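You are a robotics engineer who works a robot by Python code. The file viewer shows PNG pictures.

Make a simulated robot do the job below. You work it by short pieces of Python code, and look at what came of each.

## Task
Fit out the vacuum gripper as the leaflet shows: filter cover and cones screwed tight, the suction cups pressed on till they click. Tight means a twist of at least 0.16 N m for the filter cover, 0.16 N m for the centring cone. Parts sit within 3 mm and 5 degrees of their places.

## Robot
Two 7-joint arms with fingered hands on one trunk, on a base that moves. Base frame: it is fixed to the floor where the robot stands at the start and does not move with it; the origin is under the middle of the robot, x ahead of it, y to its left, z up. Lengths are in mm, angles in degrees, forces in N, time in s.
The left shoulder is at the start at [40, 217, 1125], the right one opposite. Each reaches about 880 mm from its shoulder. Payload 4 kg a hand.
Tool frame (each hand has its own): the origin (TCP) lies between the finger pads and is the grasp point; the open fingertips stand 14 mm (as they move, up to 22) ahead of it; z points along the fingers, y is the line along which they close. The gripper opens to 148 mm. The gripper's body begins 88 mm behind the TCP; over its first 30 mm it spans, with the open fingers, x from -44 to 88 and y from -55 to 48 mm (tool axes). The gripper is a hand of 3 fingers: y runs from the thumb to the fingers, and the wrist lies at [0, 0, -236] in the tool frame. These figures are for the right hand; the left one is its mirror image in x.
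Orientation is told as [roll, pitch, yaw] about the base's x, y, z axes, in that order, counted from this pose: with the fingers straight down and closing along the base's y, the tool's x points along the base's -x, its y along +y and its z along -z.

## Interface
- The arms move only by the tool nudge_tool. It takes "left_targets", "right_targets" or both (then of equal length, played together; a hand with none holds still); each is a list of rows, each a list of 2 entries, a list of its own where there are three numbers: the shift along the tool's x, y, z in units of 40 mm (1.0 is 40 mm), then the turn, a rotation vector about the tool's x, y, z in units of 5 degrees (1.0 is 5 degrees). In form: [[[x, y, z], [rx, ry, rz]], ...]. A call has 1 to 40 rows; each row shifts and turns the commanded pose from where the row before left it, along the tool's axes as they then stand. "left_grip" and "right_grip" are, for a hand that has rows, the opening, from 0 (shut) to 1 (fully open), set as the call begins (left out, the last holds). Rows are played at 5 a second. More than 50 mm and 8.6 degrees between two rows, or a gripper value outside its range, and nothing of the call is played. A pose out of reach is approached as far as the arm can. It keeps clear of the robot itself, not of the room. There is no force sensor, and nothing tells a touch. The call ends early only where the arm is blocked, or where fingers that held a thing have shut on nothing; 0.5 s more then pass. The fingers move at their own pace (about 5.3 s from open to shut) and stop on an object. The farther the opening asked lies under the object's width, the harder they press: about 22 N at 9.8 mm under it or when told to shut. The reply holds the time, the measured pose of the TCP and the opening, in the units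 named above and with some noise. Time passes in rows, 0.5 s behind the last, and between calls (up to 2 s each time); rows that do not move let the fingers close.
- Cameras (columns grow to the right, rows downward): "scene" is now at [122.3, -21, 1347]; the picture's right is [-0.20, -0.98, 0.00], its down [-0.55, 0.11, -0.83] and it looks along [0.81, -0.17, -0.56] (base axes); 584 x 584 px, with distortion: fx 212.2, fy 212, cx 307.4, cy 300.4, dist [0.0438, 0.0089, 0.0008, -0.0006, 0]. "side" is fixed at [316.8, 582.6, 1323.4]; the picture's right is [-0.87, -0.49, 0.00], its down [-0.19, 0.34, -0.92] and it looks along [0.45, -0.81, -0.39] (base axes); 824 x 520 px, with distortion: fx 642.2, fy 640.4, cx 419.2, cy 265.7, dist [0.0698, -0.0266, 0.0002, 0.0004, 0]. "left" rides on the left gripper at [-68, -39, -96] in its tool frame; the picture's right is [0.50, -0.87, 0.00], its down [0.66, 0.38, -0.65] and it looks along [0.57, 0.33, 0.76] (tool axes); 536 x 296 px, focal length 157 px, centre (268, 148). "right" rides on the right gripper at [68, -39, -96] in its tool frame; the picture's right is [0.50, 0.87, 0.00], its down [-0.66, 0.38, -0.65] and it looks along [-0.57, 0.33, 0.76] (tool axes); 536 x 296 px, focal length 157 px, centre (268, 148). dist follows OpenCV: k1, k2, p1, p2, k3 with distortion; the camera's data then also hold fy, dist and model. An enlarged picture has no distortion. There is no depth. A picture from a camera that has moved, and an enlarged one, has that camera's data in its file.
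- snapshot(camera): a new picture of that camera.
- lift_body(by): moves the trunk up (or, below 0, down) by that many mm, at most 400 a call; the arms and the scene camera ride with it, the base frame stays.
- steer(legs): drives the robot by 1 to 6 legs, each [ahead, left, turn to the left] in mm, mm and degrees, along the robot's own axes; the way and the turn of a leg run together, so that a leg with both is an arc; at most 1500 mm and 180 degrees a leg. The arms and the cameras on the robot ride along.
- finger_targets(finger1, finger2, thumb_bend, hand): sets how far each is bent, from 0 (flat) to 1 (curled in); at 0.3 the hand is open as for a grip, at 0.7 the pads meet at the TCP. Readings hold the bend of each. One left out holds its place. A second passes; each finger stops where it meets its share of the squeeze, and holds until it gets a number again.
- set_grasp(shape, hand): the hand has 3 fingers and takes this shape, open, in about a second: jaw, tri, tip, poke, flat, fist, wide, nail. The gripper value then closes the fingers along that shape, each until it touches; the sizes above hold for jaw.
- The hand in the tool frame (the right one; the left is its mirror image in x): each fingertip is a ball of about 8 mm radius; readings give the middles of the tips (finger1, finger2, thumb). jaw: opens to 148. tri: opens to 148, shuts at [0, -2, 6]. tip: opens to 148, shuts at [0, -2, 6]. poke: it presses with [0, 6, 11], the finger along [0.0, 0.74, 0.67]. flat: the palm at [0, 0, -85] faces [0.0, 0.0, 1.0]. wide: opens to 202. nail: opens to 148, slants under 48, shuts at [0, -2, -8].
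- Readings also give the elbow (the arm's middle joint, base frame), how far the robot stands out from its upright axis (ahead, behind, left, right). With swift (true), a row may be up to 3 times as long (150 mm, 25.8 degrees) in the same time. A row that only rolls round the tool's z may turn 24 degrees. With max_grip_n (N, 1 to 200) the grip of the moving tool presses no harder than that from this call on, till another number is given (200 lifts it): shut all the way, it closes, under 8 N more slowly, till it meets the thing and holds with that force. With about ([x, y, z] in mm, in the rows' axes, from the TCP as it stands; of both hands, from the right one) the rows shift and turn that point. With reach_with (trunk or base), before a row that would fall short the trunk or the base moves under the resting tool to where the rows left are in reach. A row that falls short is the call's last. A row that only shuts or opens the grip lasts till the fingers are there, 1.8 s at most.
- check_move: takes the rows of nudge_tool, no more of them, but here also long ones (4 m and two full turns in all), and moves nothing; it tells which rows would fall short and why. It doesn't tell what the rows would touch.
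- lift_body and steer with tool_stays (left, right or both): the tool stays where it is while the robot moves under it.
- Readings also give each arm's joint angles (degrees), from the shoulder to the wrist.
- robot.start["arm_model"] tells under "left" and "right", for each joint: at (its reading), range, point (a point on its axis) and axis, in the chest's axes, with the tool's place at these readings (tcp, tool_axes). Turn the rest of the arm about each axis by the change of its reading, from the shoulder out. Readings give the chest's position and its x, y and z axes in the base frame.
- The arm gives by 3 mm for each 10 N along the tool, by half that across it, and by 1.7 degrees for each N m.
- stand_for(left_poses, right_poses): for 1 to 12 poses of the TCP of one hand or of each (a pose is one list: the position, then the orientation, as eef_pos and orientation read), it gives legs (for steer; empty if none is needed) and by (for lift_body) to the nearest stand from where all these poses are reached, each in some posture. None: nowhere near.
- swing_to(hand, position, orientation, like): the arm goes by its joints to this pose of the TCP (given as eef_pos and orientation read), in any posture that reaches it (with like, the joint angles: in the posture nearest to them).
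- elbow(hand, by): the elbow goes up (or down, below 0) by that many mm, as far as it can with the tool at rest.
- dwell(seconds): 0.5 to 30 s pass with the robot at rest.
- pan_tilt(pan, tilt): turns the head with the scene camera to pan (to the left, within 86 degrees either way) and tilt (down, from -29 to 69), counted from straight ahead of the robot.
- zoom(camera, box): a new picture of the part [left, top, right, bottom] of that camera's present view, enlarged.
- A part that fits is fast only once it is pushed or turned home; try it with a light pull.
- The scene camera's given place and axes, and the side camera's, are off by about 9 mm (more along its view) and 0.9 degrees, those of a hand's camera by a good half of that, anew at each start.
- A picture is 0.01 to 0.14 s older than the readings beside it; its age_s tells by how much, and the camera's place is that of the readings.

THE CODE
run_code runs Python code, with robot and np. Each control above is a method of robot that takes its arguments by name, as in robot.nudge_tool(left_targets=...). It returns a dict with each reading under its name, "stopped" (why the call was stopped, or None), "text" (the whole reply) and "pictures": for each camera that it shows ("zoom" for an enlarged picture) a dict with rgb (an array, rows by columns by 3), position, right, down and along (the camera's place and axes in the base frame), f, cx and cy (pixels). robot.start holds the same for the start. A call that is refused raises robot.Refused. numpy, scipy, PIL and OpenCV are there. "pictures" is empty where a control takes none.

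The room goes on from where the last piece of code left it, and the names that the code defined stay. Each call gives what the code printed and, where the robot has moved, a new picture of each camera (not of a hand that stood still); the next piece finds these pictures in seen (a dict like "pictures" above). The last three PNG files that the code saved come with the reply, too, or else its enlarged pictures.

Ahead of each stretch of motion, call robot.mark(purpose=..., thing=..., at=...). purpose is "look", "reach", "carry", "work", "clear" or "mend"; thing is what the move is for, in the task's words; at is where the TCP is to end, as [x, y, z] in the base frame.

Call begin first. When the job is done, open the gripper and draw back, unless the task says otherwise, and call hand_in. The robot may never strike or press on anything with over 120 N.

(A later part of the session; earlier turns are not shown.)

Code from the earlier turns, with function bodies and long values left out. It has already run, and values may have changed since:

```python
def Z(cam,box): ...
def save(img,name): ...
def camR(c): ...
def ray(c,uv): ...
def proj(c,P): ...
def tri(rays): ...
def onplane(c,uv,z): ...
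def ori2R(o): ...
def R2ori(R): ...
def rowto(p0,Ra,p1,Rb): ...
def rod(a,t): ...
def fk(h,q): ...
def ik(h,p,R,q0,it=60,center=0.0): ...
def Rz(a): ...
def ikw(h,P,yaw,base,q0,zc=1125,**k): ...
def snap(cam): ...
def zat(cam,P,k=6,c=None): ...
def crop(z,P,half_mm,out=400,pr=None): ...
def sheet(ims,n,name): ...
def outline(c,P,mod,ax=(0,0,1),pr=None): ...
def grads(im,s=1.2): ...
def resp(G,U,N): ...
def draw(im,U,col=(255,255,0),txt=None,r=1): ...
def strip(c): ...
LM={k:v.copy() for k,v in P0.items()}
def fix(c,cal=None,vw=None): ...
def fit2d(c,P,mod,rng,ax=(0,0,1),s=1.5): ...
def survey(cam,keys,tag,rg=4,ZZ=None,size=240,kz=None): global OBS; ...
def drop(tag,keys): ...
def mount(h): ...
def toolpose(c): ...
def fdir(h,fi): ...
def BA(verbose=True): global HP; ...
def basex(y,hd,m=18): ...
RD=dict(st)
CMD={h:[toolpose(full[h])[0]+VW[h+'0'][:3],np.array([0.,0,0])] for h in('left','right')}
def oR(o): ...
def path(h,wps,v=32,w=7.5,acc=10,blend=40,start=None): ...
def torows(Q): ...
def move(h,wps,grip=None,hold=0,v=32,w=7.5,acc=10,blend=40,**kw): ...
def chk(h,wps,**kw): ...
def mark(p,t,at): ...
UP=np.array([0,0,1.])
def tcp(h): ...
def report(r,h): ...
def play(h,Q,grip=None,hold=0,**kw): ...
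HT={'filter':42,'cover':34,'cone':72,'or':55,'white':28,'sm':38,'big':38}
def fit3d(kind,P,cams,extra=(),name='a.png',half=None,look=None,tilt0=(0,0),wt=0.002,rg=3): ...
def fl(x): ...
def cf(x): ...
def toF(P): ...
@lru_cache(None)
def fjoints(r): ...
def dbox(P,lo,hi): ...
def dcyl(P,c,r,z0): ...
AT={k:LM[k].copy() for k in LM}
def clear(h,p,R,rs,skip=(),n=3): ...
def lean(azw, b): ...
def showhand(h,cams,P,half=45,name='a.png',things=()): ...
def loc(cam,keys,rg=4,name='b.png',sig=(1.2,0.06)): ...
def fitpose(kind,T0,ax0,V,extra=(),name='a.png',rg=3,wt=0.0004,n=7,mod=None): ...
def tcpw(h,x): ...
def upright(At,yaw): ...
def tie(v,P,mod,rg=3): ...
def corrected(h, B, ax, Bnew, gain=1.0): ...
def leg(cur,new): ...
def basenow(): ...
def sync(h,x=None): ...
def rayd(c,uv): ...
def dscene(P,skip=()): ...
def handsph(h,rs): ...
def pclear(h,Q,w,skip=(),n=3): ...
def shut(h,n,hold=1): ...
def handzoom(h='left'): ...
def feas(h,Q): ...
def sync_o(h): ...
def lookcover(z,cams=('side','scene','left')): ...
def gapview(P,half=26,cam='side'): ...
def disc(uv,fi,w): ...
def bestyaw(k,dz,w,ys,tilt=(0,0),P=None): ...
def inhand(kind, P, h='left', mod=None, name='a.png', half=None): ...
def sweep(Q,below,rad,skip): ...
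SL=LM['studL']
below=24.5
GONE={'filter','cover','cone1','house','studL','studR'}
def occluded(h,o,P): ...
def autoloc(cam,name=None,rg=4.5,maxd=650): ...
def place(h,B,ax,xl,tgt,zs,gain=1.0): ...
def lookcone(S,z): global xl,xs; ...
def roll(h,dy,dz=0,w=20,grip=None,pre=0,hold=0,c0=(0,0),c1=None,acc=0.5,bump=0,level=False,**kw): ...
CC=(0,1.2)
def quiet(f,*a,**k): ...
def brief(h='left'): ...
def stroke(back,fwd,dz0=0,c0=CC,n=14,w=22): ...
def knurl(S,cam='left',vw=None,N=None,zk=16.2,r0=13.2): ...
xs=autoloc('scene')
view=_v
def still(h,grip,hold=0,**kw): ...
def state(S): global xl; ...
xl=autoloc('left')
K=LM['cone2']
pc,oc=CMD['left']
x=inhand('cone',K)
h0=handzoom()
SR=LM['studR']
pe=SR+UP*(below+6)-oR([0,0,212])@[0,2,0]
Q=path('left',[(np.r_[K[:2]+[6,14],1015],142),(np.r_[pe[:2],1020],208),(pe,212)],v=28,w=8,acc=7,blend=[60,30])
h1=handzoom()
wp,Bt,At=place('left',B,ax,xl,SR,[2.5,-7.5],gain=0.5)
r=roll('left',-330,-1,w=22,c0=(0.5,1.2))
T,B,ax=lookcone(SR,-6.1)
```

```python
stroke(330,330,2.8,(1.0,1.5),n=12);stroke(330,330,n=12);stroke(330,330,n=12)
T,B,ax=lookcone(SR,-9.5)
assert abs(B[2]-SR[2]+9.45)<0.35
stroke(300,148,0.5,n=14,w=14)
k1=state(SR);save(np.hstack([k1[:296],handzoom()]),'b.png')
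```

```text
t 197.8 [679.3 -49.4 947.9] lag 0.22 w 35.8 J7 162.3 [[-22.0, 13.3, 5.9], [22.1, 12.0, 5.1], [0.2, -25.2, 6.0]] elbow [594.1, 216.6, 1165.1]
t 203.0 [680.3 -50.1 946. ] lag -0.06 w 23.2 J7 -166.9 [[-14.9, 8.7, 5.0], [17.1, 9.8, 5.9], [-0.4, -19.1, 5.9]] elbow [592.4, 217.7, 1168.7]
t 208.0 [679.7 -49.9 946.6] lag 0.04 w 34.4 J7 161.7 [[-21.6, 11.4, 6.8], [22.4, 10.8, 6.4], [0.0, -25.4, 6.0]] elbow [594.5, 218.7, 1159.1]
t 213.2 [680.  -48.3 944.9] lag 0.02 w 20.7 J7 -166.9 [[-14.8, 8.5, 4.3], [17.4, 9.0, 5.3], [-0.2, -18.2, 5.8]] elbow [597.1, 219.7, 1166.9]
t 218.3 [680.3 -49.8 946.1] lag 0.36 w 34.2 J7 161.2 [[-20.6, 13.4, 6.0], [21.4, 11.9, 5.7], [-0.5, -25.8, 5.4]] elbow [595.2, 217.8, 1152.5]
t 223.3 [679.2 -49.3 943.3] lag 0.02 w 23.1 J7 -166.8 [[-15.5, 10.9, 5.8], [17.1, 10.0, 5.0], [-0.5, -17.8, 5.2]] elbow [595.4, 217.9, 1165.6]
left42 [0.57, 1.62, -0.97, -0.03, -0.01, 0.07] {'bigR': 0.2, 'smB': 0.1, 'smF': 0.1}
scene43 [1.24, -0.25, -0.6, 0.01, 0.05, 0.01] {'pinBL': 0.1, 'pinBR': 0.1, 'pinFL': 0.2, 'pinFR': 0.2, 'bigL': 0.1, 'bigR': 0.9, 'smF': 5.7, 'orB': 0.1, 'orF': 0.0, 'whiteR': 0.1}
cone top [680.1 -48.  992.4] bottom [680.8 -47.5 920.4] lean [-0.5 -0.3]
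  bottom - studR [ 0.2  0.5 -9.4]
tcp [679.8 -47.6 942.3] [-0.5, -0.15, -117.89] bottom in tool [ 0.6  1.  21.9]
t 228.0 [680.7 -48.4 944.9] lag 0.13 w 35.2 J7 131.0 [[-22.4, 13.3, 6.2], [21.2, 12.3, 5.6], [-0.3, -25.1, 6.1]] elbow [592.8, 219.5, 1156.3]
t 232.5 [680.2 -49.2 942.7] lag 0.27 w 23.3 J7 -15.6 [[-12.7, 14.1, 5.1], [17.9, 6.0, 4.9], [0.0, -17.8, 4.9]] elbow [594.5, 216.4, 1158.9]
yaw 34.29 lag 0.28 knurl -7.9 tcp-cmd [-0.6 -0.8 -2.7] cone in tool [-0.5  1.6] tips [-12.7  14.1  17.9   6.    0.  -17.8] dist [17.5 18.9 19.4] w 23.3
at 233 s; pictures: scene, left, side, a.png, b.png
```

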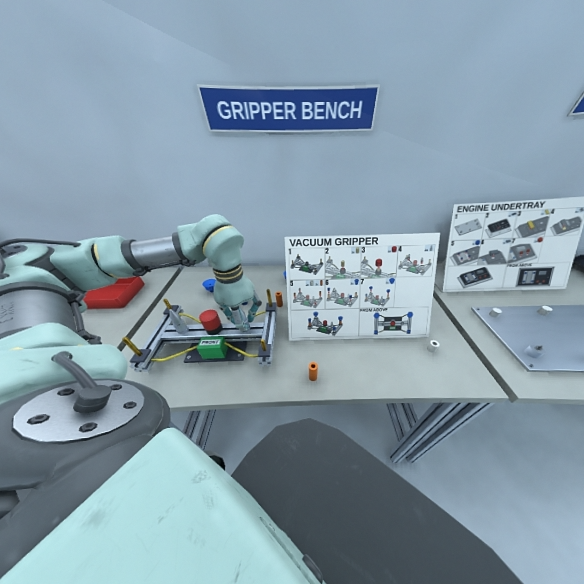

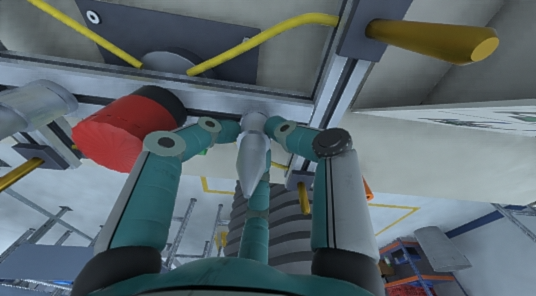

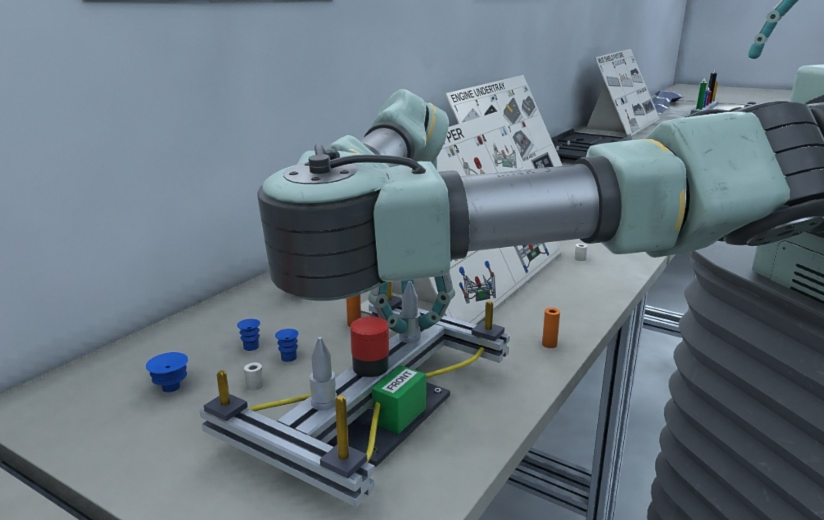

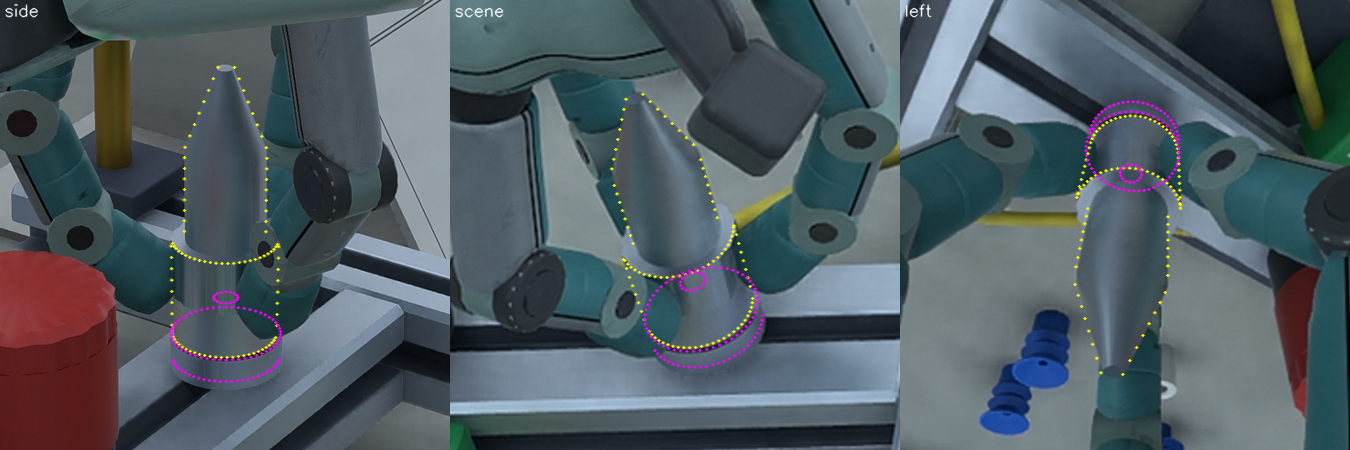

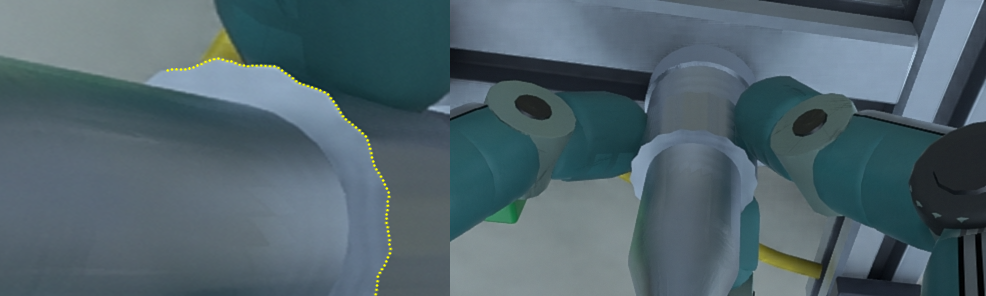

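```python
quiet(roll,'left',-10,0,w=5,c0=CC);k0=state(SR);print(RD['left_joint angles']);h0=handzoom()
mark('clear','centring cone',SR+UP*100)
quiet(still,'left',37);k1=state(SR);print(RD['left_joint angles']);save(np.hstack([k0[:296],h0]),'b.png')
```

```text
yaw 24.53 lag 0.52 knurl 1.7 tcp-cmd [-0.9 -0.8 -2.3] cone in tool [-0.8  1.5] tips [-13.6  13.7  16.    8.5   0.  -17.8] dist [17.6 18.2 19.4] w 23.3
[49.0, 84.9, -46.3, 124.9, -129.3, 115.8, -25.5]
yaw 24.12 lag 0.11 knurl 2.4 tcp-cmd [ 0.7 -1.8 -1.7] cone in tool [0.3 3.2] tips [-24.   14.3  23.6  13.7  -0.1 -26.2] dist [26.7 25.6 29.4] w 38.4
[49.1, 84.9, -46.3, 124.9, -129.3, 115.7, -25.9]
at 235 s; pictures: scene, left, side, b.png
```

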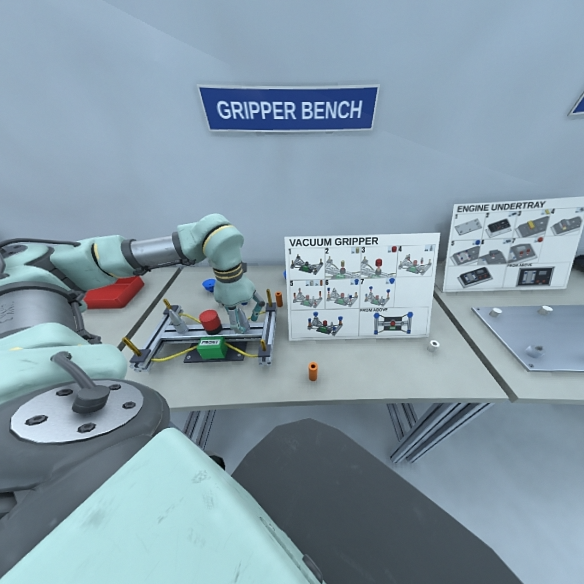

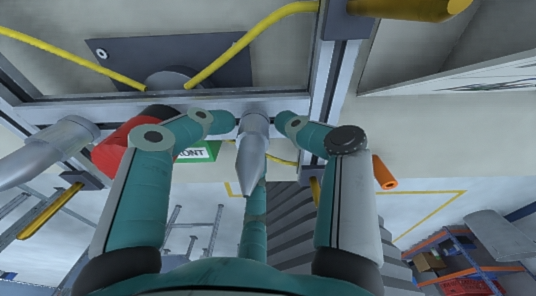

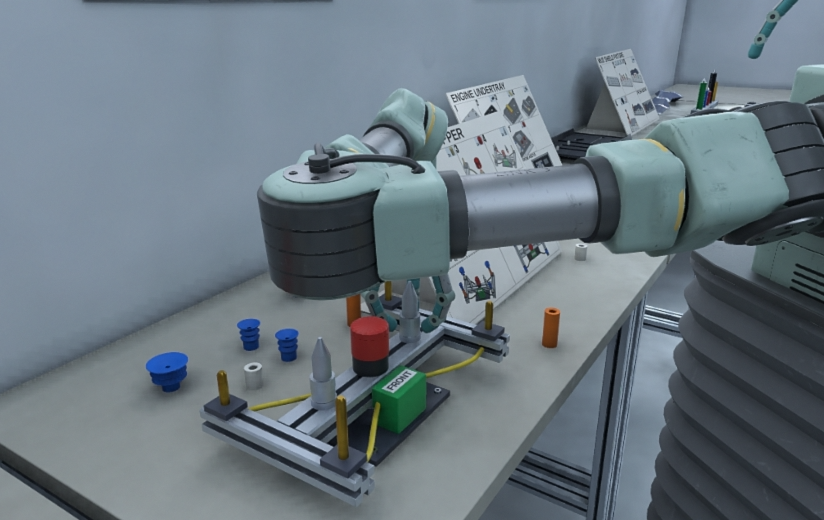

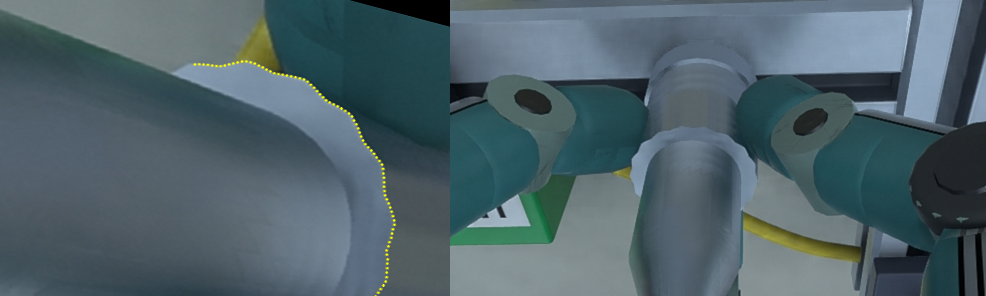

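```python
mark('work','centring cone',SR+UP*14)
pc,oc=CMD['left'];pn=pc+oR(oc)@[0.3,1.8,0]+UP*1.0
quiet(play,'left',np.array([np.r_[pc,oc],np.r_[pn,oc]]),grip=0,hold=4,max_grip_n=18);state(SR)
quiet(roll,'left',-36,0,w=7,c0=CC);k1=state(SR);print(RD['left_joint angles']);save(np.hstack([k1[:296],handzoom()]),'a.png')
```

```text
yaw 24.08 lag 0.06 knurl 2.0 tcp-cmd [ 0.9 -1.9 -2. ] cone in tool [0.2 1.6] tips [-16.    9.2  17.1   9.3   0.2 -16.6] dist [17.9 18.6 18.2] w 24.1
yaw -11.20 lag 0.78 knurl 2.1 tcp-cmd [ 0.1 -1.8 -2.2] cone in tool [-0.6  1.5] tips [-13.1  15.   17.    2.8   0.2 -16.6] dist [18.4 17.7 18.1] w 23.2
[50.4, 85.5, -47.9, 125.1, -128.3, 114.7, -60.8]
at 239 s; pictures: scene, left, side, a.png
```

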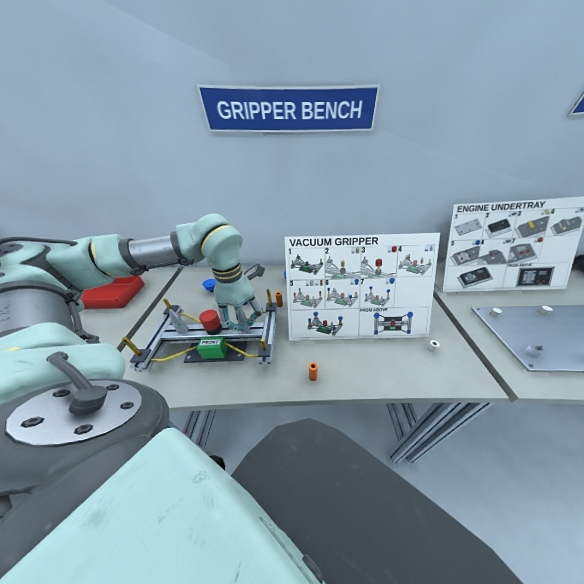

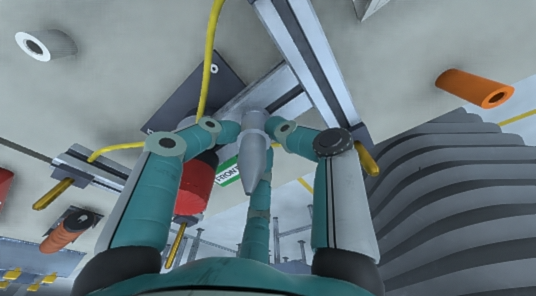

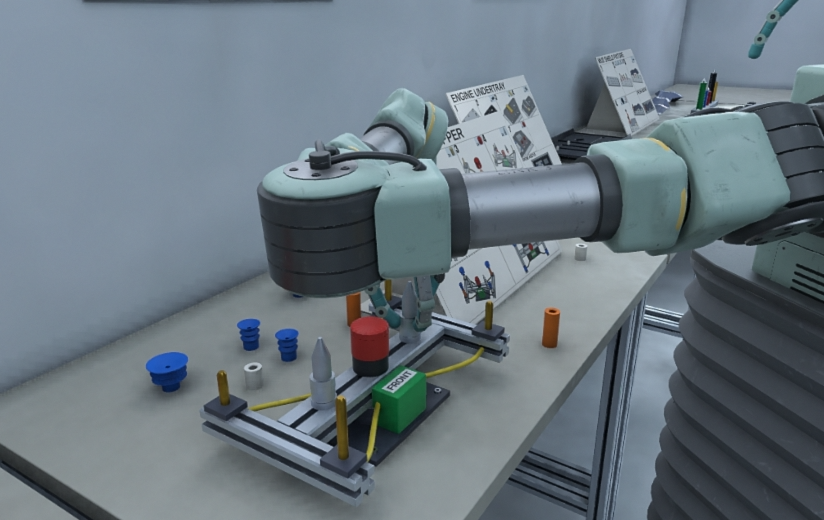

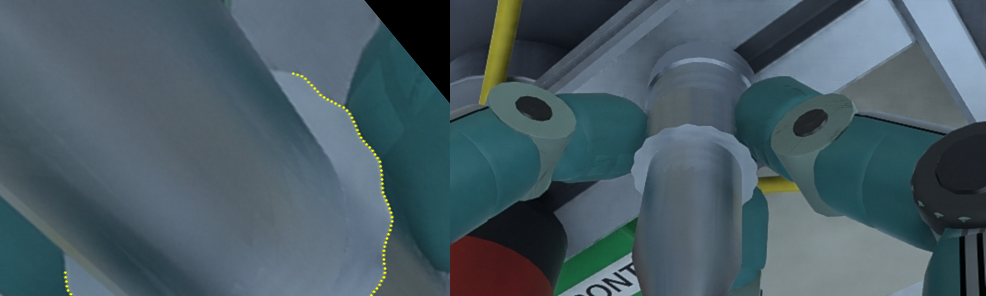

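```python
mark('clear','centring cone',SR+UP*100)
quiet(still,'left',38);k1=state(SR);save(k1,'a.png')
AT['cone2']=SR+UP*62.2
sync('left',xl)
print('whiteR');bestyaw('whiteR',-5,38,range(-60,61,20))
print('pinFR');bestyaw('pinFR',0,36,range(-60,61,20),P=LM['pinFR']-UP*15)
W=LM['whiteR'];pc,oc=CMD['left']
for y in(-30,20):
    wps=[(np.r_[pc[:2],1040],oc[2]),([610,-200,1035],y),(np.r_[W[:2]+[-12,15],950],y),(W+UP*20,y),(W-UP*5,y),(np.r_[W[:2]+[-12,15],950],y),(LM['pinFR']+UP*60,y),(LM['pinFR']-UP*15,y)]
    chk('left',wps,blend=10)
b=basenow()
for e0 in(60,100,130):
    q,e,pts=ikw('left',W-UP*5,-30,b,[e0,0,-100,50,-100,100,-50],zc=1178);print(q,e,pts[3])
```

```text
yaw -11.65 lag 0.33 knurl 2.2 tcp-cmd [ 1.2 -2.  -1.8] cone in tool [0.6 1.5] tips [-22.9  13.2  23.8  12.6   0.2 -26.4] dist [26.2 25.7 27.9] w 37.6
sync by [ 1.2 -2.  -1.8]
whiteR
-60 [(9.6, 'leafstand', 7), (10.3, 'leaflet', 7)] | -40 [(5.9, 'leaflet', 7), (5.9, 'leafstand', 7)] | -20 [(6.7, 'leaflet', 7), (6.7, 'leafstand', 7)] | 0 [(6.6, 'leafstand', 43), (11.9, 'leaflet', 7)] | 20 [(-0.9, 'leaflet', 43), (-0.9, 'leafstand', 43)] | 40 [(0.8, 'leaflet', 43), (0.8, 'leafstand', 43)] | 60 [(9.6, 'leafstand', 33), (10.3, 'leaflet', 33)] | 
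pinFR
-60 [(10.6, 'railR', 11), (47.1, 'beam', 10)] | -40 [(10.6, 'railR', 11), (40.1, 'beam', 9)] | -20 [(10.6, 'railR', 11), (34.3, 'cone2', 3)] | 0 [(10.6, 'railR', 11), (24.9, 'cone2', 3)] | 20 [(11.3, 'railR', 24), (27.5, 'cone2', 3)] | 40 [(10.8, 'railR', 37), (40.6, 'cone2', 3)] | 60 [(10.6, 'railR', 37), (33.6, 'cone2', 43)] | 
44 rows: every row is in reach
44 rows: every row is in reach
[  87.5   -4.4 -102.5   43.5 -111.6   95.8  -61.4] 0.024971299179797502 [ 565.8 -302.2 1153.1]
[  89.2   -4.8 -107.3   43.5 -105.5   92.9  -60.6] 0.007841726969695529 [ 564.4 -303.9 1161. ]
[  90.8   -5.4 -112.1   43.5  -99.6   90.2  -60.1] 0.000755641136242598 [ 562.5 -305.8 1168.6]
at 240 s; pictures: scene, left, side, a.png
```

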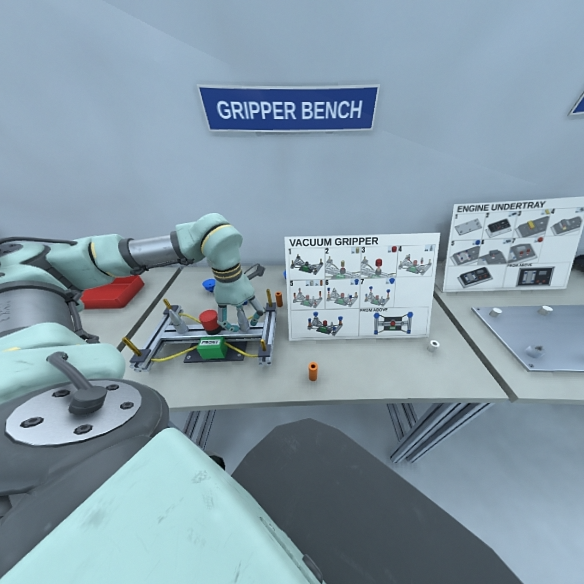

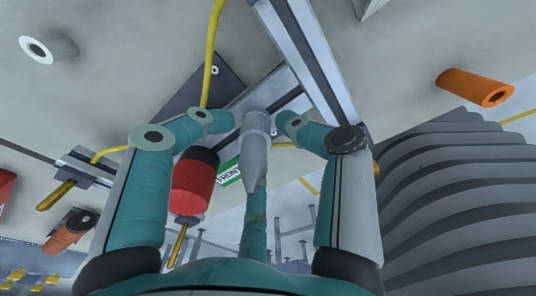

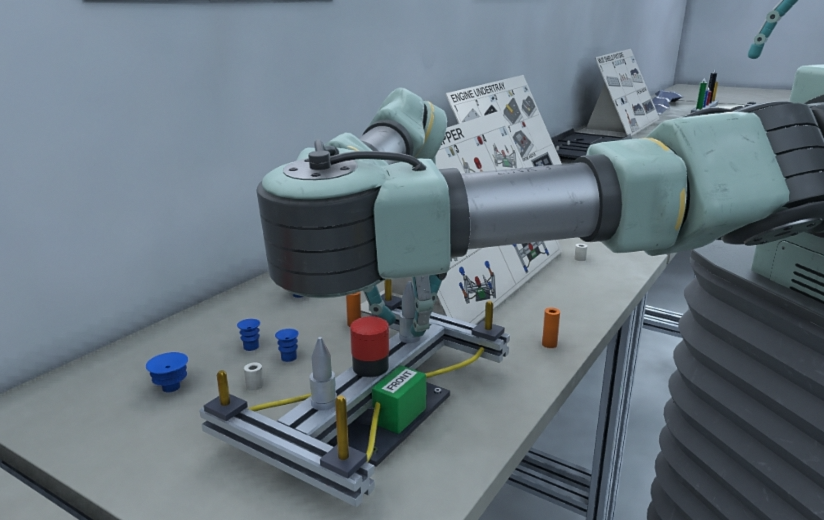

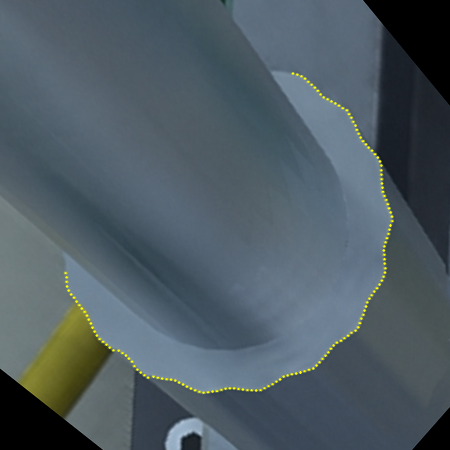

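```python
Q=path('left',[(np.r_[pc[:2],1040],oc[2]),([595,-220,1030],-45),(np.r_[W[:2]+[-14,14],960],-85),(W+UP*22,-88)],v=34,w=8,acc=9,blend=[25,70,40])
print(len(Q),pclear('left',Q,38,['table'],5));assert feas('left',Q)
mark('reach','short white spacer',W-UP*6)
r=play('left',Q,grip=36);x=inhand('white',W)
```

```text
25 [(3.7, 'cone2', 24), (12.8, 'padR', 24), (13.6, 'whiteR', 24), (14.3, 'studR', 24), (18.2, 'beam', 37)]
t 246.1 stop None | pos [603.8, -573.7, 898.1] ori [0.1, 0.6, -88.3] w 36.9 | cam-tcp [ 604.3 -573.5  898.4] [0.13, 0.55, -88.23] | cmd [ 607.3 -574.9  899.8] [  0.   0. -88.] 
   q [85.0, -2.6, -87.3, 47.1, -130.6, 108.2, -123.3] elbow [568.1, -292.7, 1148.6] tips [[-22.6, 12.9, 5.8], [22.6, 12.6, 5.6], [0.2, -26.4, 5.7]] chest [156.0, -170.6, 1176.1]
true tcp [ 604.7 -572.9  897.5] cmd [ 607.3 -574.9  899.8]
at 246 s; pictures: scene, left, side, a.png
```

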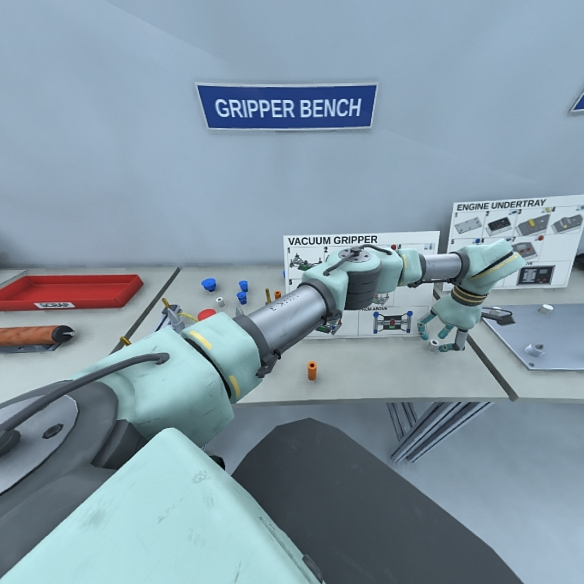

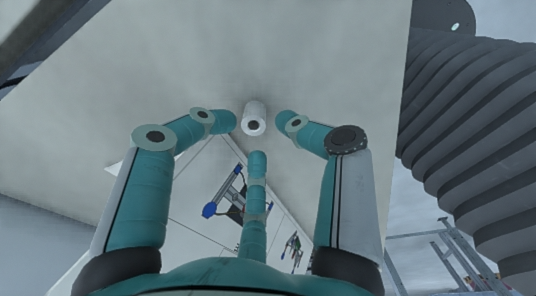

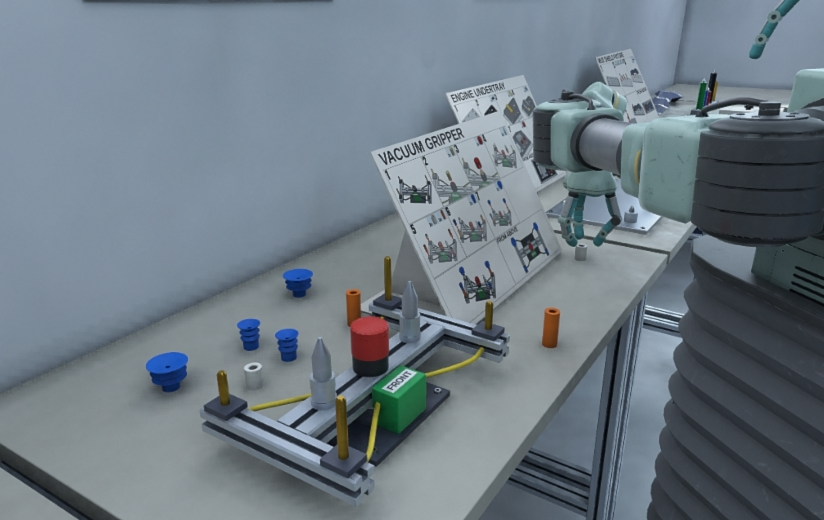

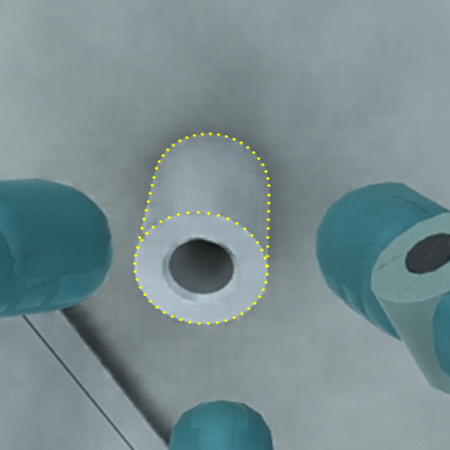

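```python
def grab(k,dz,n,x,o=None,hold=1,wr=(16,24)):
    sync('left',x);GONE.add(k);o=[0,0,CMD['left'][1][2]] if o is None else o
    tgt=LM[k]+UP*dz-oR(o)@[0,0.8,0];p=CMD['left'][0]
    quiet(move,'left',[(np.r_[tgt[:2],p[2]-6],o),(tgt,o)],v=10,acc=5,blend=3)
    r=shut('left',n,hold=hold);assert wr[0]<RD['left_gripper_width']<wr[1]
    return handzoom()
def lookheld(kind,pin,z,cams=('side','scene','left'),name='a.png',mod=None):
    global xl,xs
    S=LM[pin];H=HT[kind];had=pin in GONE;GONE.add(pin)
    xl=autoloc('left');xs=quiet(autoloc,'scene') if 'scene' in cams else None
    if not had:GONE.discard(pin)
    V=[view(c,S+UP*(z+H*.25),max(40,H*.85),vw={'side':None,'scene':xs,'left':xl}[c]) for c in cams]
    T,B,ax=fitpose(kind,S+UP*(H+z),UP,V,extra=[pin],name=name,mod=mod)
    p,R=tcpw('left',xl);print('tcp',p,'cmd',CMD['left'][0],'bottom in tool',R.T@(B-p));return T,B,ax
h0=grab('whiteR',-6,9,x);below=22
S=LM['pinFR'];pe=S+UP*(below+7)
Q=path('left',[(np.r_[W[:2]+[-14,14],965],-85),(np.r_[pe[:2]+[0,-6],1030],-26),(pe,-22)],v=30,w=8,acc=7,blend=[45,28])
print(len(Q),pclear('left',Q,22,['table','whiteR']),sweep(Q,below,11,['whiteR']));assert feas('left',Q)
mark('carry','short white spacer',S+UP*(below-39))
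r=play('left',Q);save(np.hstack([h0,handzoom()]),'b.png')
T,B,ax=lookheld('white','pinFR',7)
```

```text
sync by [-2.6  2.  -2.3]
t 249.0 stop None | pos [609.1, -575.2, 872.9] ori [0.0, -0.2, -88.3] w 18.0 | cam-tcp [ 605.5 -576.6  872.4] [-0.01, -0.23, -88.31] | cmd [ 606.5 -574.9  871.8] [  0.    0.  -88.2] 
   q [80.9, -3.2, -83.9, 45.1, -135.1, 106.4, -124.1] elbow [564.9, -297.3, 1126.8] tips [[-12.9, 7.1, 5.6], [14.6, 8.0, 5.0], [1.0, -16.5, 5.7]] chest [155.1, -170.1, 1180.1]
24 [(17.9, 'pinFR', 11), (25.2, 'leafstand', 7), (27.9, 'leaflet', 9)] [(9.2, 'pinFR'), (33.6, 'leaflet'), (35.3, 'leafstand')]
t 254.8 stop None | pos [597.8, -107.1, 984.5] ori [-0.3, 0.1, -22.0] w 17.9 | cam-tcp [ 597.3 -108.3  985.3] [-0.37, 0.14, -21.99] | cmd [ 597.2 -108.4  987.6] [  0.   0. -22.] 
   q [71.8, 75.0, -57.9, 140.1, -127.8, 128.5, -53.3] elbow [634.7, 164.2, 1152.3] tips [[-12.9, 7.1, 5.6], [15.2, 9.1, 5.3], [1.0, -16.5, 5.7]] chest [155.3, -167.1, 1177.1]
left50 [0.2, -0.01, -0.66, -0.02, -0.03, 0.07] {'pinBL': 0.1, 'whiteL': 0.1, 'orF': 0.1}
white top [ 596.3 -107.5  990.9] bottom [ 596.6 -107.2  962.9] lean [-0.5 -0.5]
  bottom - pinFR [-0.6  1.1  4.3]
tcp [ 597.5 -108.4  984.6] cmd [ 597.2 -108.4  987.6] bottom in tool [ 1.2  0.9 21.7]
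at 255 s; pictures: scene, left, side, b.png, a.png
```

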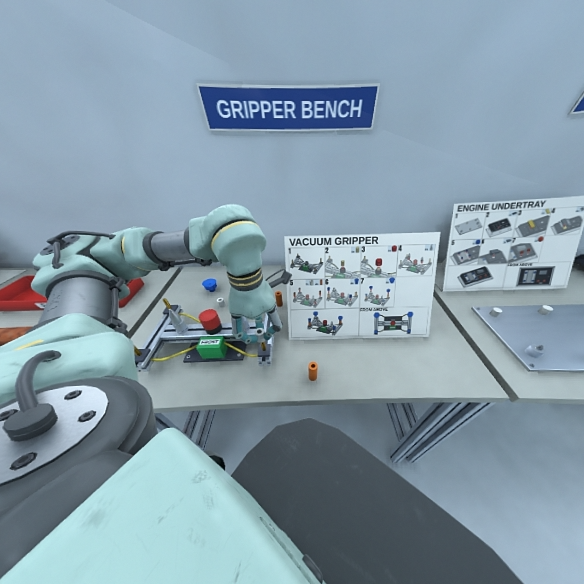

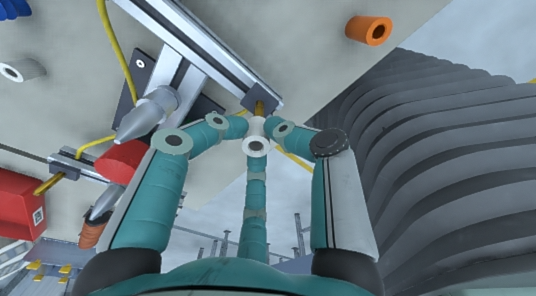

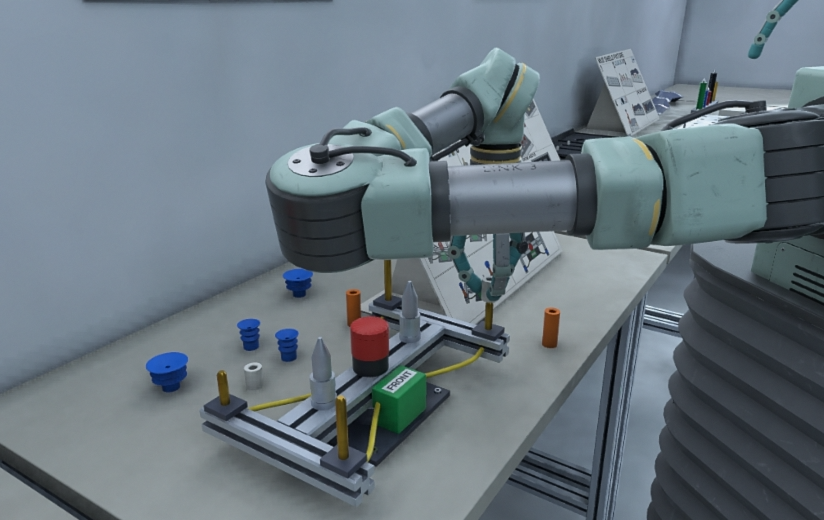

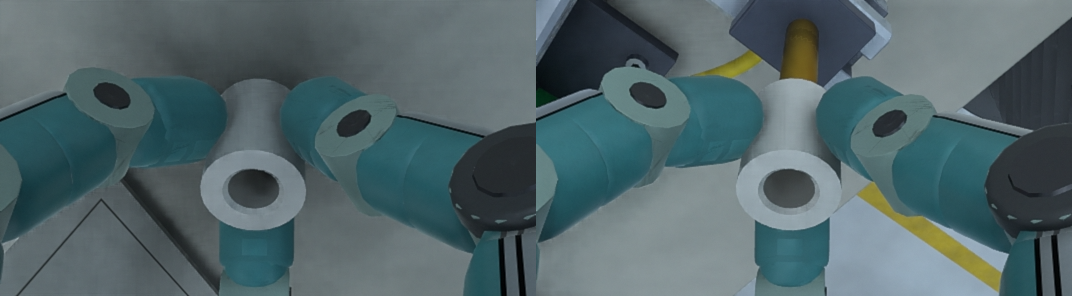

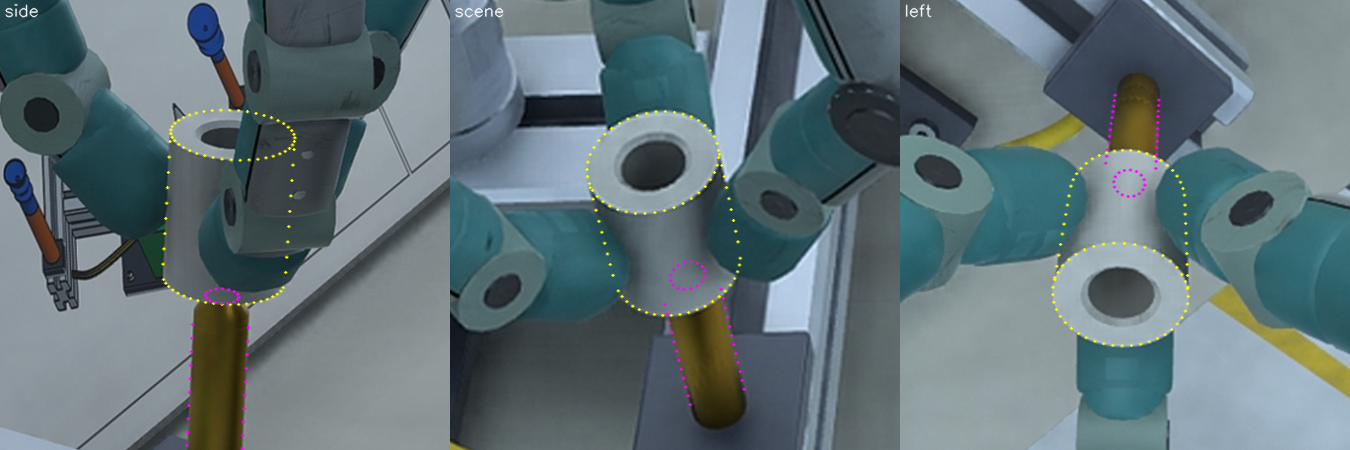

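```python
def slide(pin,zs,gain=0.8,vs=(3,7)):
    wp,Bt,At=place('left',B,ax,xl,LM[pin],zs,gain=gain)
    Q1=path('left',wp[:2],v=vs[0],acc=5,blend=0.5)
    if len(wp)>2:
        Q2=path('left',wp[2:],v=vs[1],acc=4,start=(Q1[-1,:3],Q1[-1,3:]));Q1=np.vstack([Q1,Q2[1:]])
    assert feas('left',Q1);return play('left',Q1)
r=slide('pinFR',[2,-7,-39.3])
T,B,ax=lookheld('white','pinFR',-39)
```

```text
sync by [ 0.3 -0.  -3. ]
t 257.4 stop None | pos [596.7, -109.4, 940.9] ori [-0.8, 0.0, -22.1] w 17.9 | cam-tcp [ 597.8 -109.7  941.1] [-0.89, 0.08, -21.95] | cmd [ 598.3 -109.4  941. ] [ -0.7   0.7 -21.9] 
   q [63.9, 75.8, -60.0, 140.6, -131.1, 119.6, -49.5] elbow [630.3, 172.1, 1141.9] tips [[-12.9, 7.1, 5.6], [15.2, 9.1, 5.3], [1.0, -16.5, 5.7]] chest [155.2, -166.9, 1177.2]
left52 [0.13, -0.12, -0.04, -0.0, -0.0, 0.0] {'orF': 0.0}
white top [ 596.8 -108.8  947.5] bottom [ 596.9 -108.8  919.5] lean [-0.1  0.1]
  bottom - pinFR [ -0.3  -0.5 -39.1]
tcp [ 598.  -109.8  941. ] cmd [ 598.3 -109.4  941. ] bottom in tool [ 1.3  0.8 21.5]
at 257 s; pictures: scene, left, side, a.png
```

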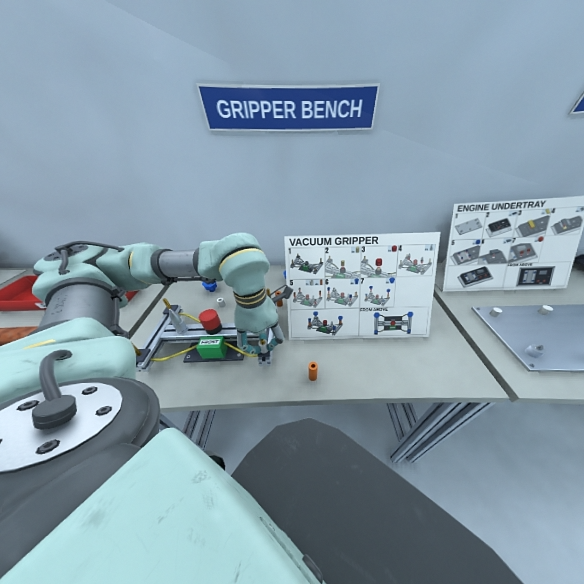

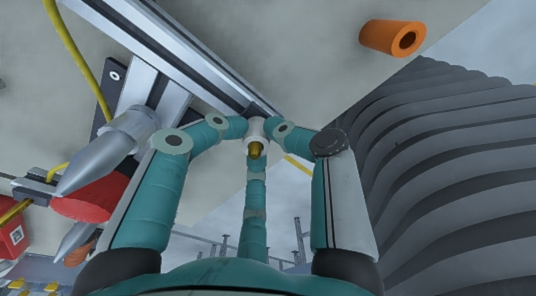

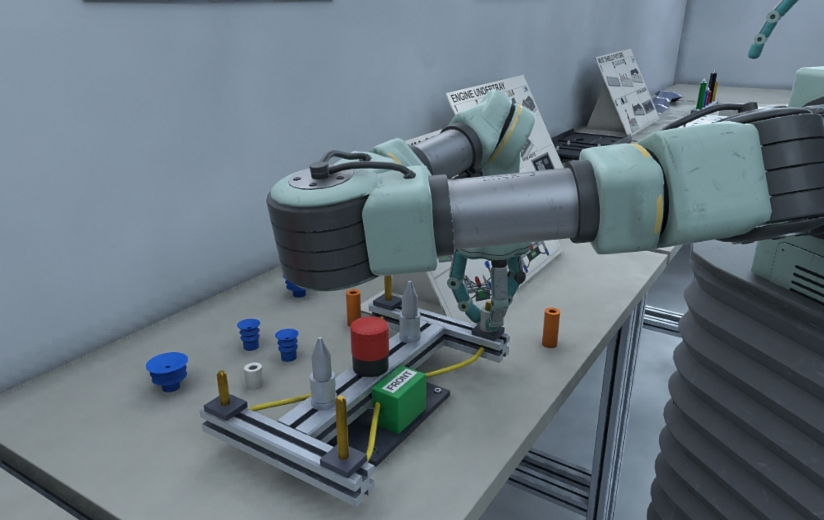

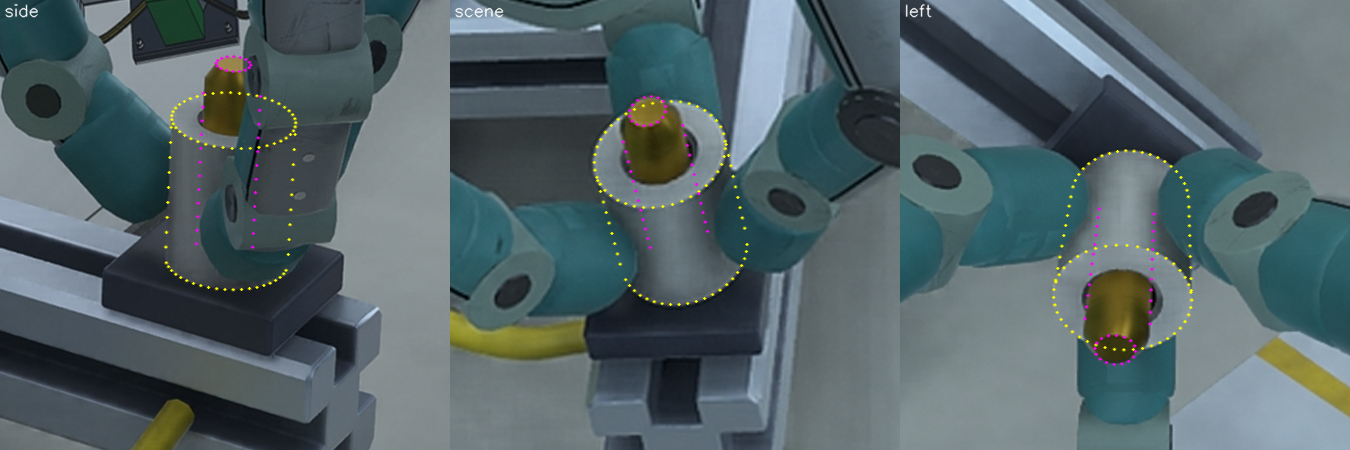

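```python
def leave(wps,grip,pre=2,skip=(),**kw):
    Q=path('left',wps,**kw);print(len(Q),pclear('left',Q,grip,['table']+list(skip),4));Q=np.vstack([Q[:1]]*pre+[Q]);assert feas('left',Q);return Q
def split(Q,n,grip,thing,nxt,at):
    mark('reach',nxt,at);return play('left',Q,grip=grip)
AT['whiteR']=LM['pinFR']-UP*11;GONE.add('pinFR')
O=LM['orF'];pc,oc=CMD['left']
Q=leave([(np.r_[pc[:2],1000],-18),(np.r_[O[:2],985],35),(O+UP*22,40)],36,v=22,w=8,acc=8,blend=[22,40])
mark('clear','short white spacer',pc+UP*50)
quiet(still,'left',36);Q=Q[2:]
mark('reach','long orange spacer',O-UP*10)
r=play('left',Q);x=inhand('or',O)
```

```text
15 [(4.5, 'whiteR', 24), (7.7, 'railR', 11), (10.5, 'pinFR', 24), (12.9, 'orF', 11)]
t 262.0 stop None | pos [549.2, -227.8, 926.4] ori [0.2, -0.3, 40.1] w 35.6 | cam-tcp [ 548.8 -228.9  927. ] [0.15, -0.26, 40.11] | cmd [ 549.4 -227.5  926.6] [ 0.  0. 40.] 
   q [69.9, 48.9, -68.4, 137.4, -142.3, 131.1, 27.8] elbow [680.9, 10.1, 1101.1] tips [[-22.2, 13.5, 5.9], [23.1, 13.3, 6.0], [0.3, -27.3, 6.5]] chest [155.6, -167.3, 1179.5]
true tcp [ 549.5 -227.9  926.7] cmd [ 549.4 -227.5  926.6]
at 262 s; pictures: scene, left, side, a.png
```

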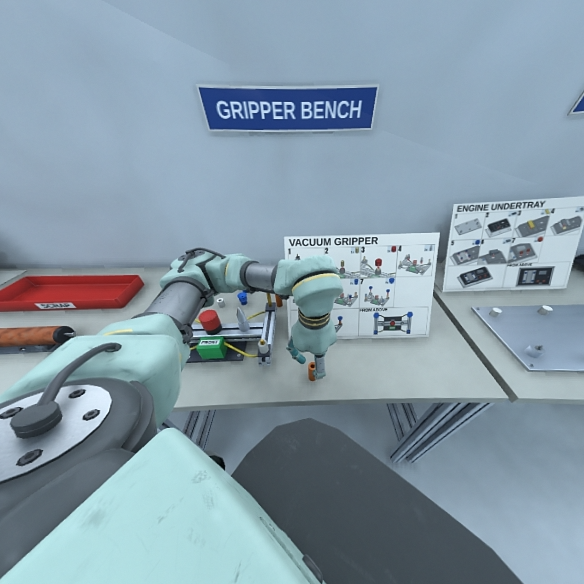

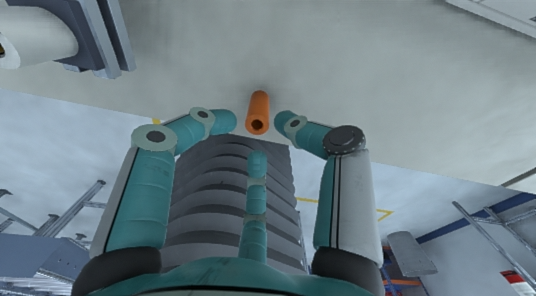

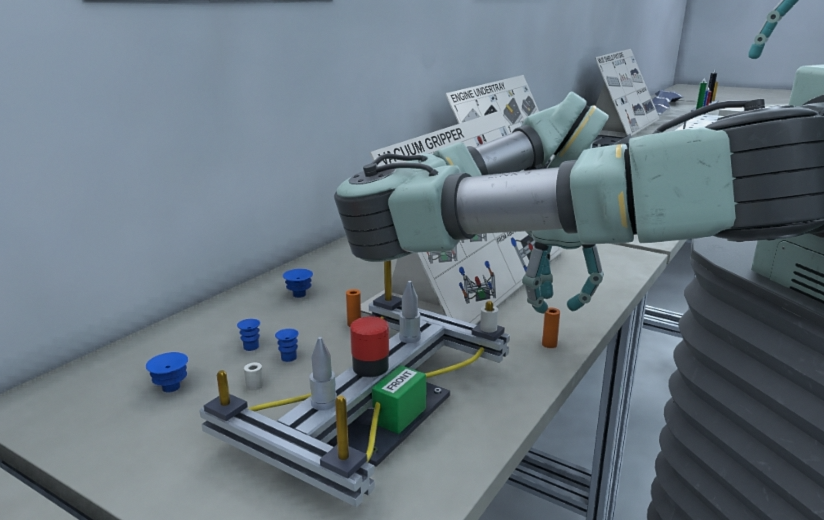

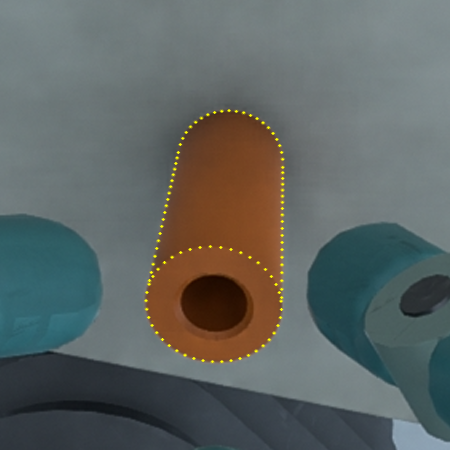

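```python
h0=grab('orF',-13,9,x);below=42
S=LM['pinFL'];pe=S+UP*(below+7)
Q=path('left',[(np.r_[O[:2]+[4,4],1035],46),([618,-25,1062],95),(np.r_[pe[:2],1068],142),(pe,145)],v=30,w=8,acc=7,blend=[45,70,22])
print(len(Q),pclear('left',Q,22,['table','orF']),sweep(Q,below,11,['orF']));assert feas('left',Q)
mark('carry','long orange spacer',S+UP*(below-66))
r=play('left',Q);save(np.hstack([h0,handzoom()]),'b.png')
T,B,ax=lookheld('or','pinFL',7)
```

```text
sync by [ 0.2 -0.4  0.1]
t 265.1 stop None | pos [549.3, -229.3, 891.7] ori [-0.1, 0.1, 40.0] w 18.0 | cam-tcp [ 548.5 -228.9  891.3] [-0.1, 0.04, 39.96] | cmd [ 549.9 -228.1  891.6] [ 0.   0.  40.1] 
   q [65.0, 49.5, -70.5, 136.6, -146.2, 126.6, 28.4] elbow [671.8, 21.2, 1079.8] tips [[-13.3, 8.0, 6.2], [14.8, 7.3, 6.5], [0.2, -15.9, 5.8]] chest [155.6, -167.3, 1179.5]
25 [(36.2, 'pinFL', 11), (48.4, 'railR', 3), (56.3, 'whiteR', 3)] [(9.2, 'pinFL'), (47.9, 'pinFR'), (54.0, 'cone2')]
t 270.5 stop None | pos [613.4, 191.6, 1032.1] ori [0.1, 0.3, 144.6] w 18.0 | cam-tcp [ 614.4  191.3 1031.8] [-0.06, 0.3, 144.6] | cmd [ 613.5  190.9 1034.7] [  0.   0. 145.] 
   q [87.2, 125.4, -70.8, 121.9, -126.1, 129.4, 46.0] elbow [378.4, 334.8, 1200.4] tips [[-14.3, 6.9, 6.0], [14.8, 7.3, 6.5], [0.2, -15.9, 5.8]] chest [154.3, -166.6, 1180.6]
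left54 [-0.26, 1.19, 0.3, -0.01, 0.01, 0.03] {'pinBL': 0.0, 'bigL': 0.1, 'orB': 0.1}
or top [ 614.3  192.1 1046.1] bottom [614.4 191.4 991.1] lean [-0.1  0.7]
  bottom - pinFL [0.8 0.6 5.4]
tcp [ 614.2  192.5 1032.1] cmd [ 613.5  190.9 1034.7] bottom in tool [ 0.5  0.8 41.1]
at 270 s; pictures: scene, left, side, b.png, a.png
```

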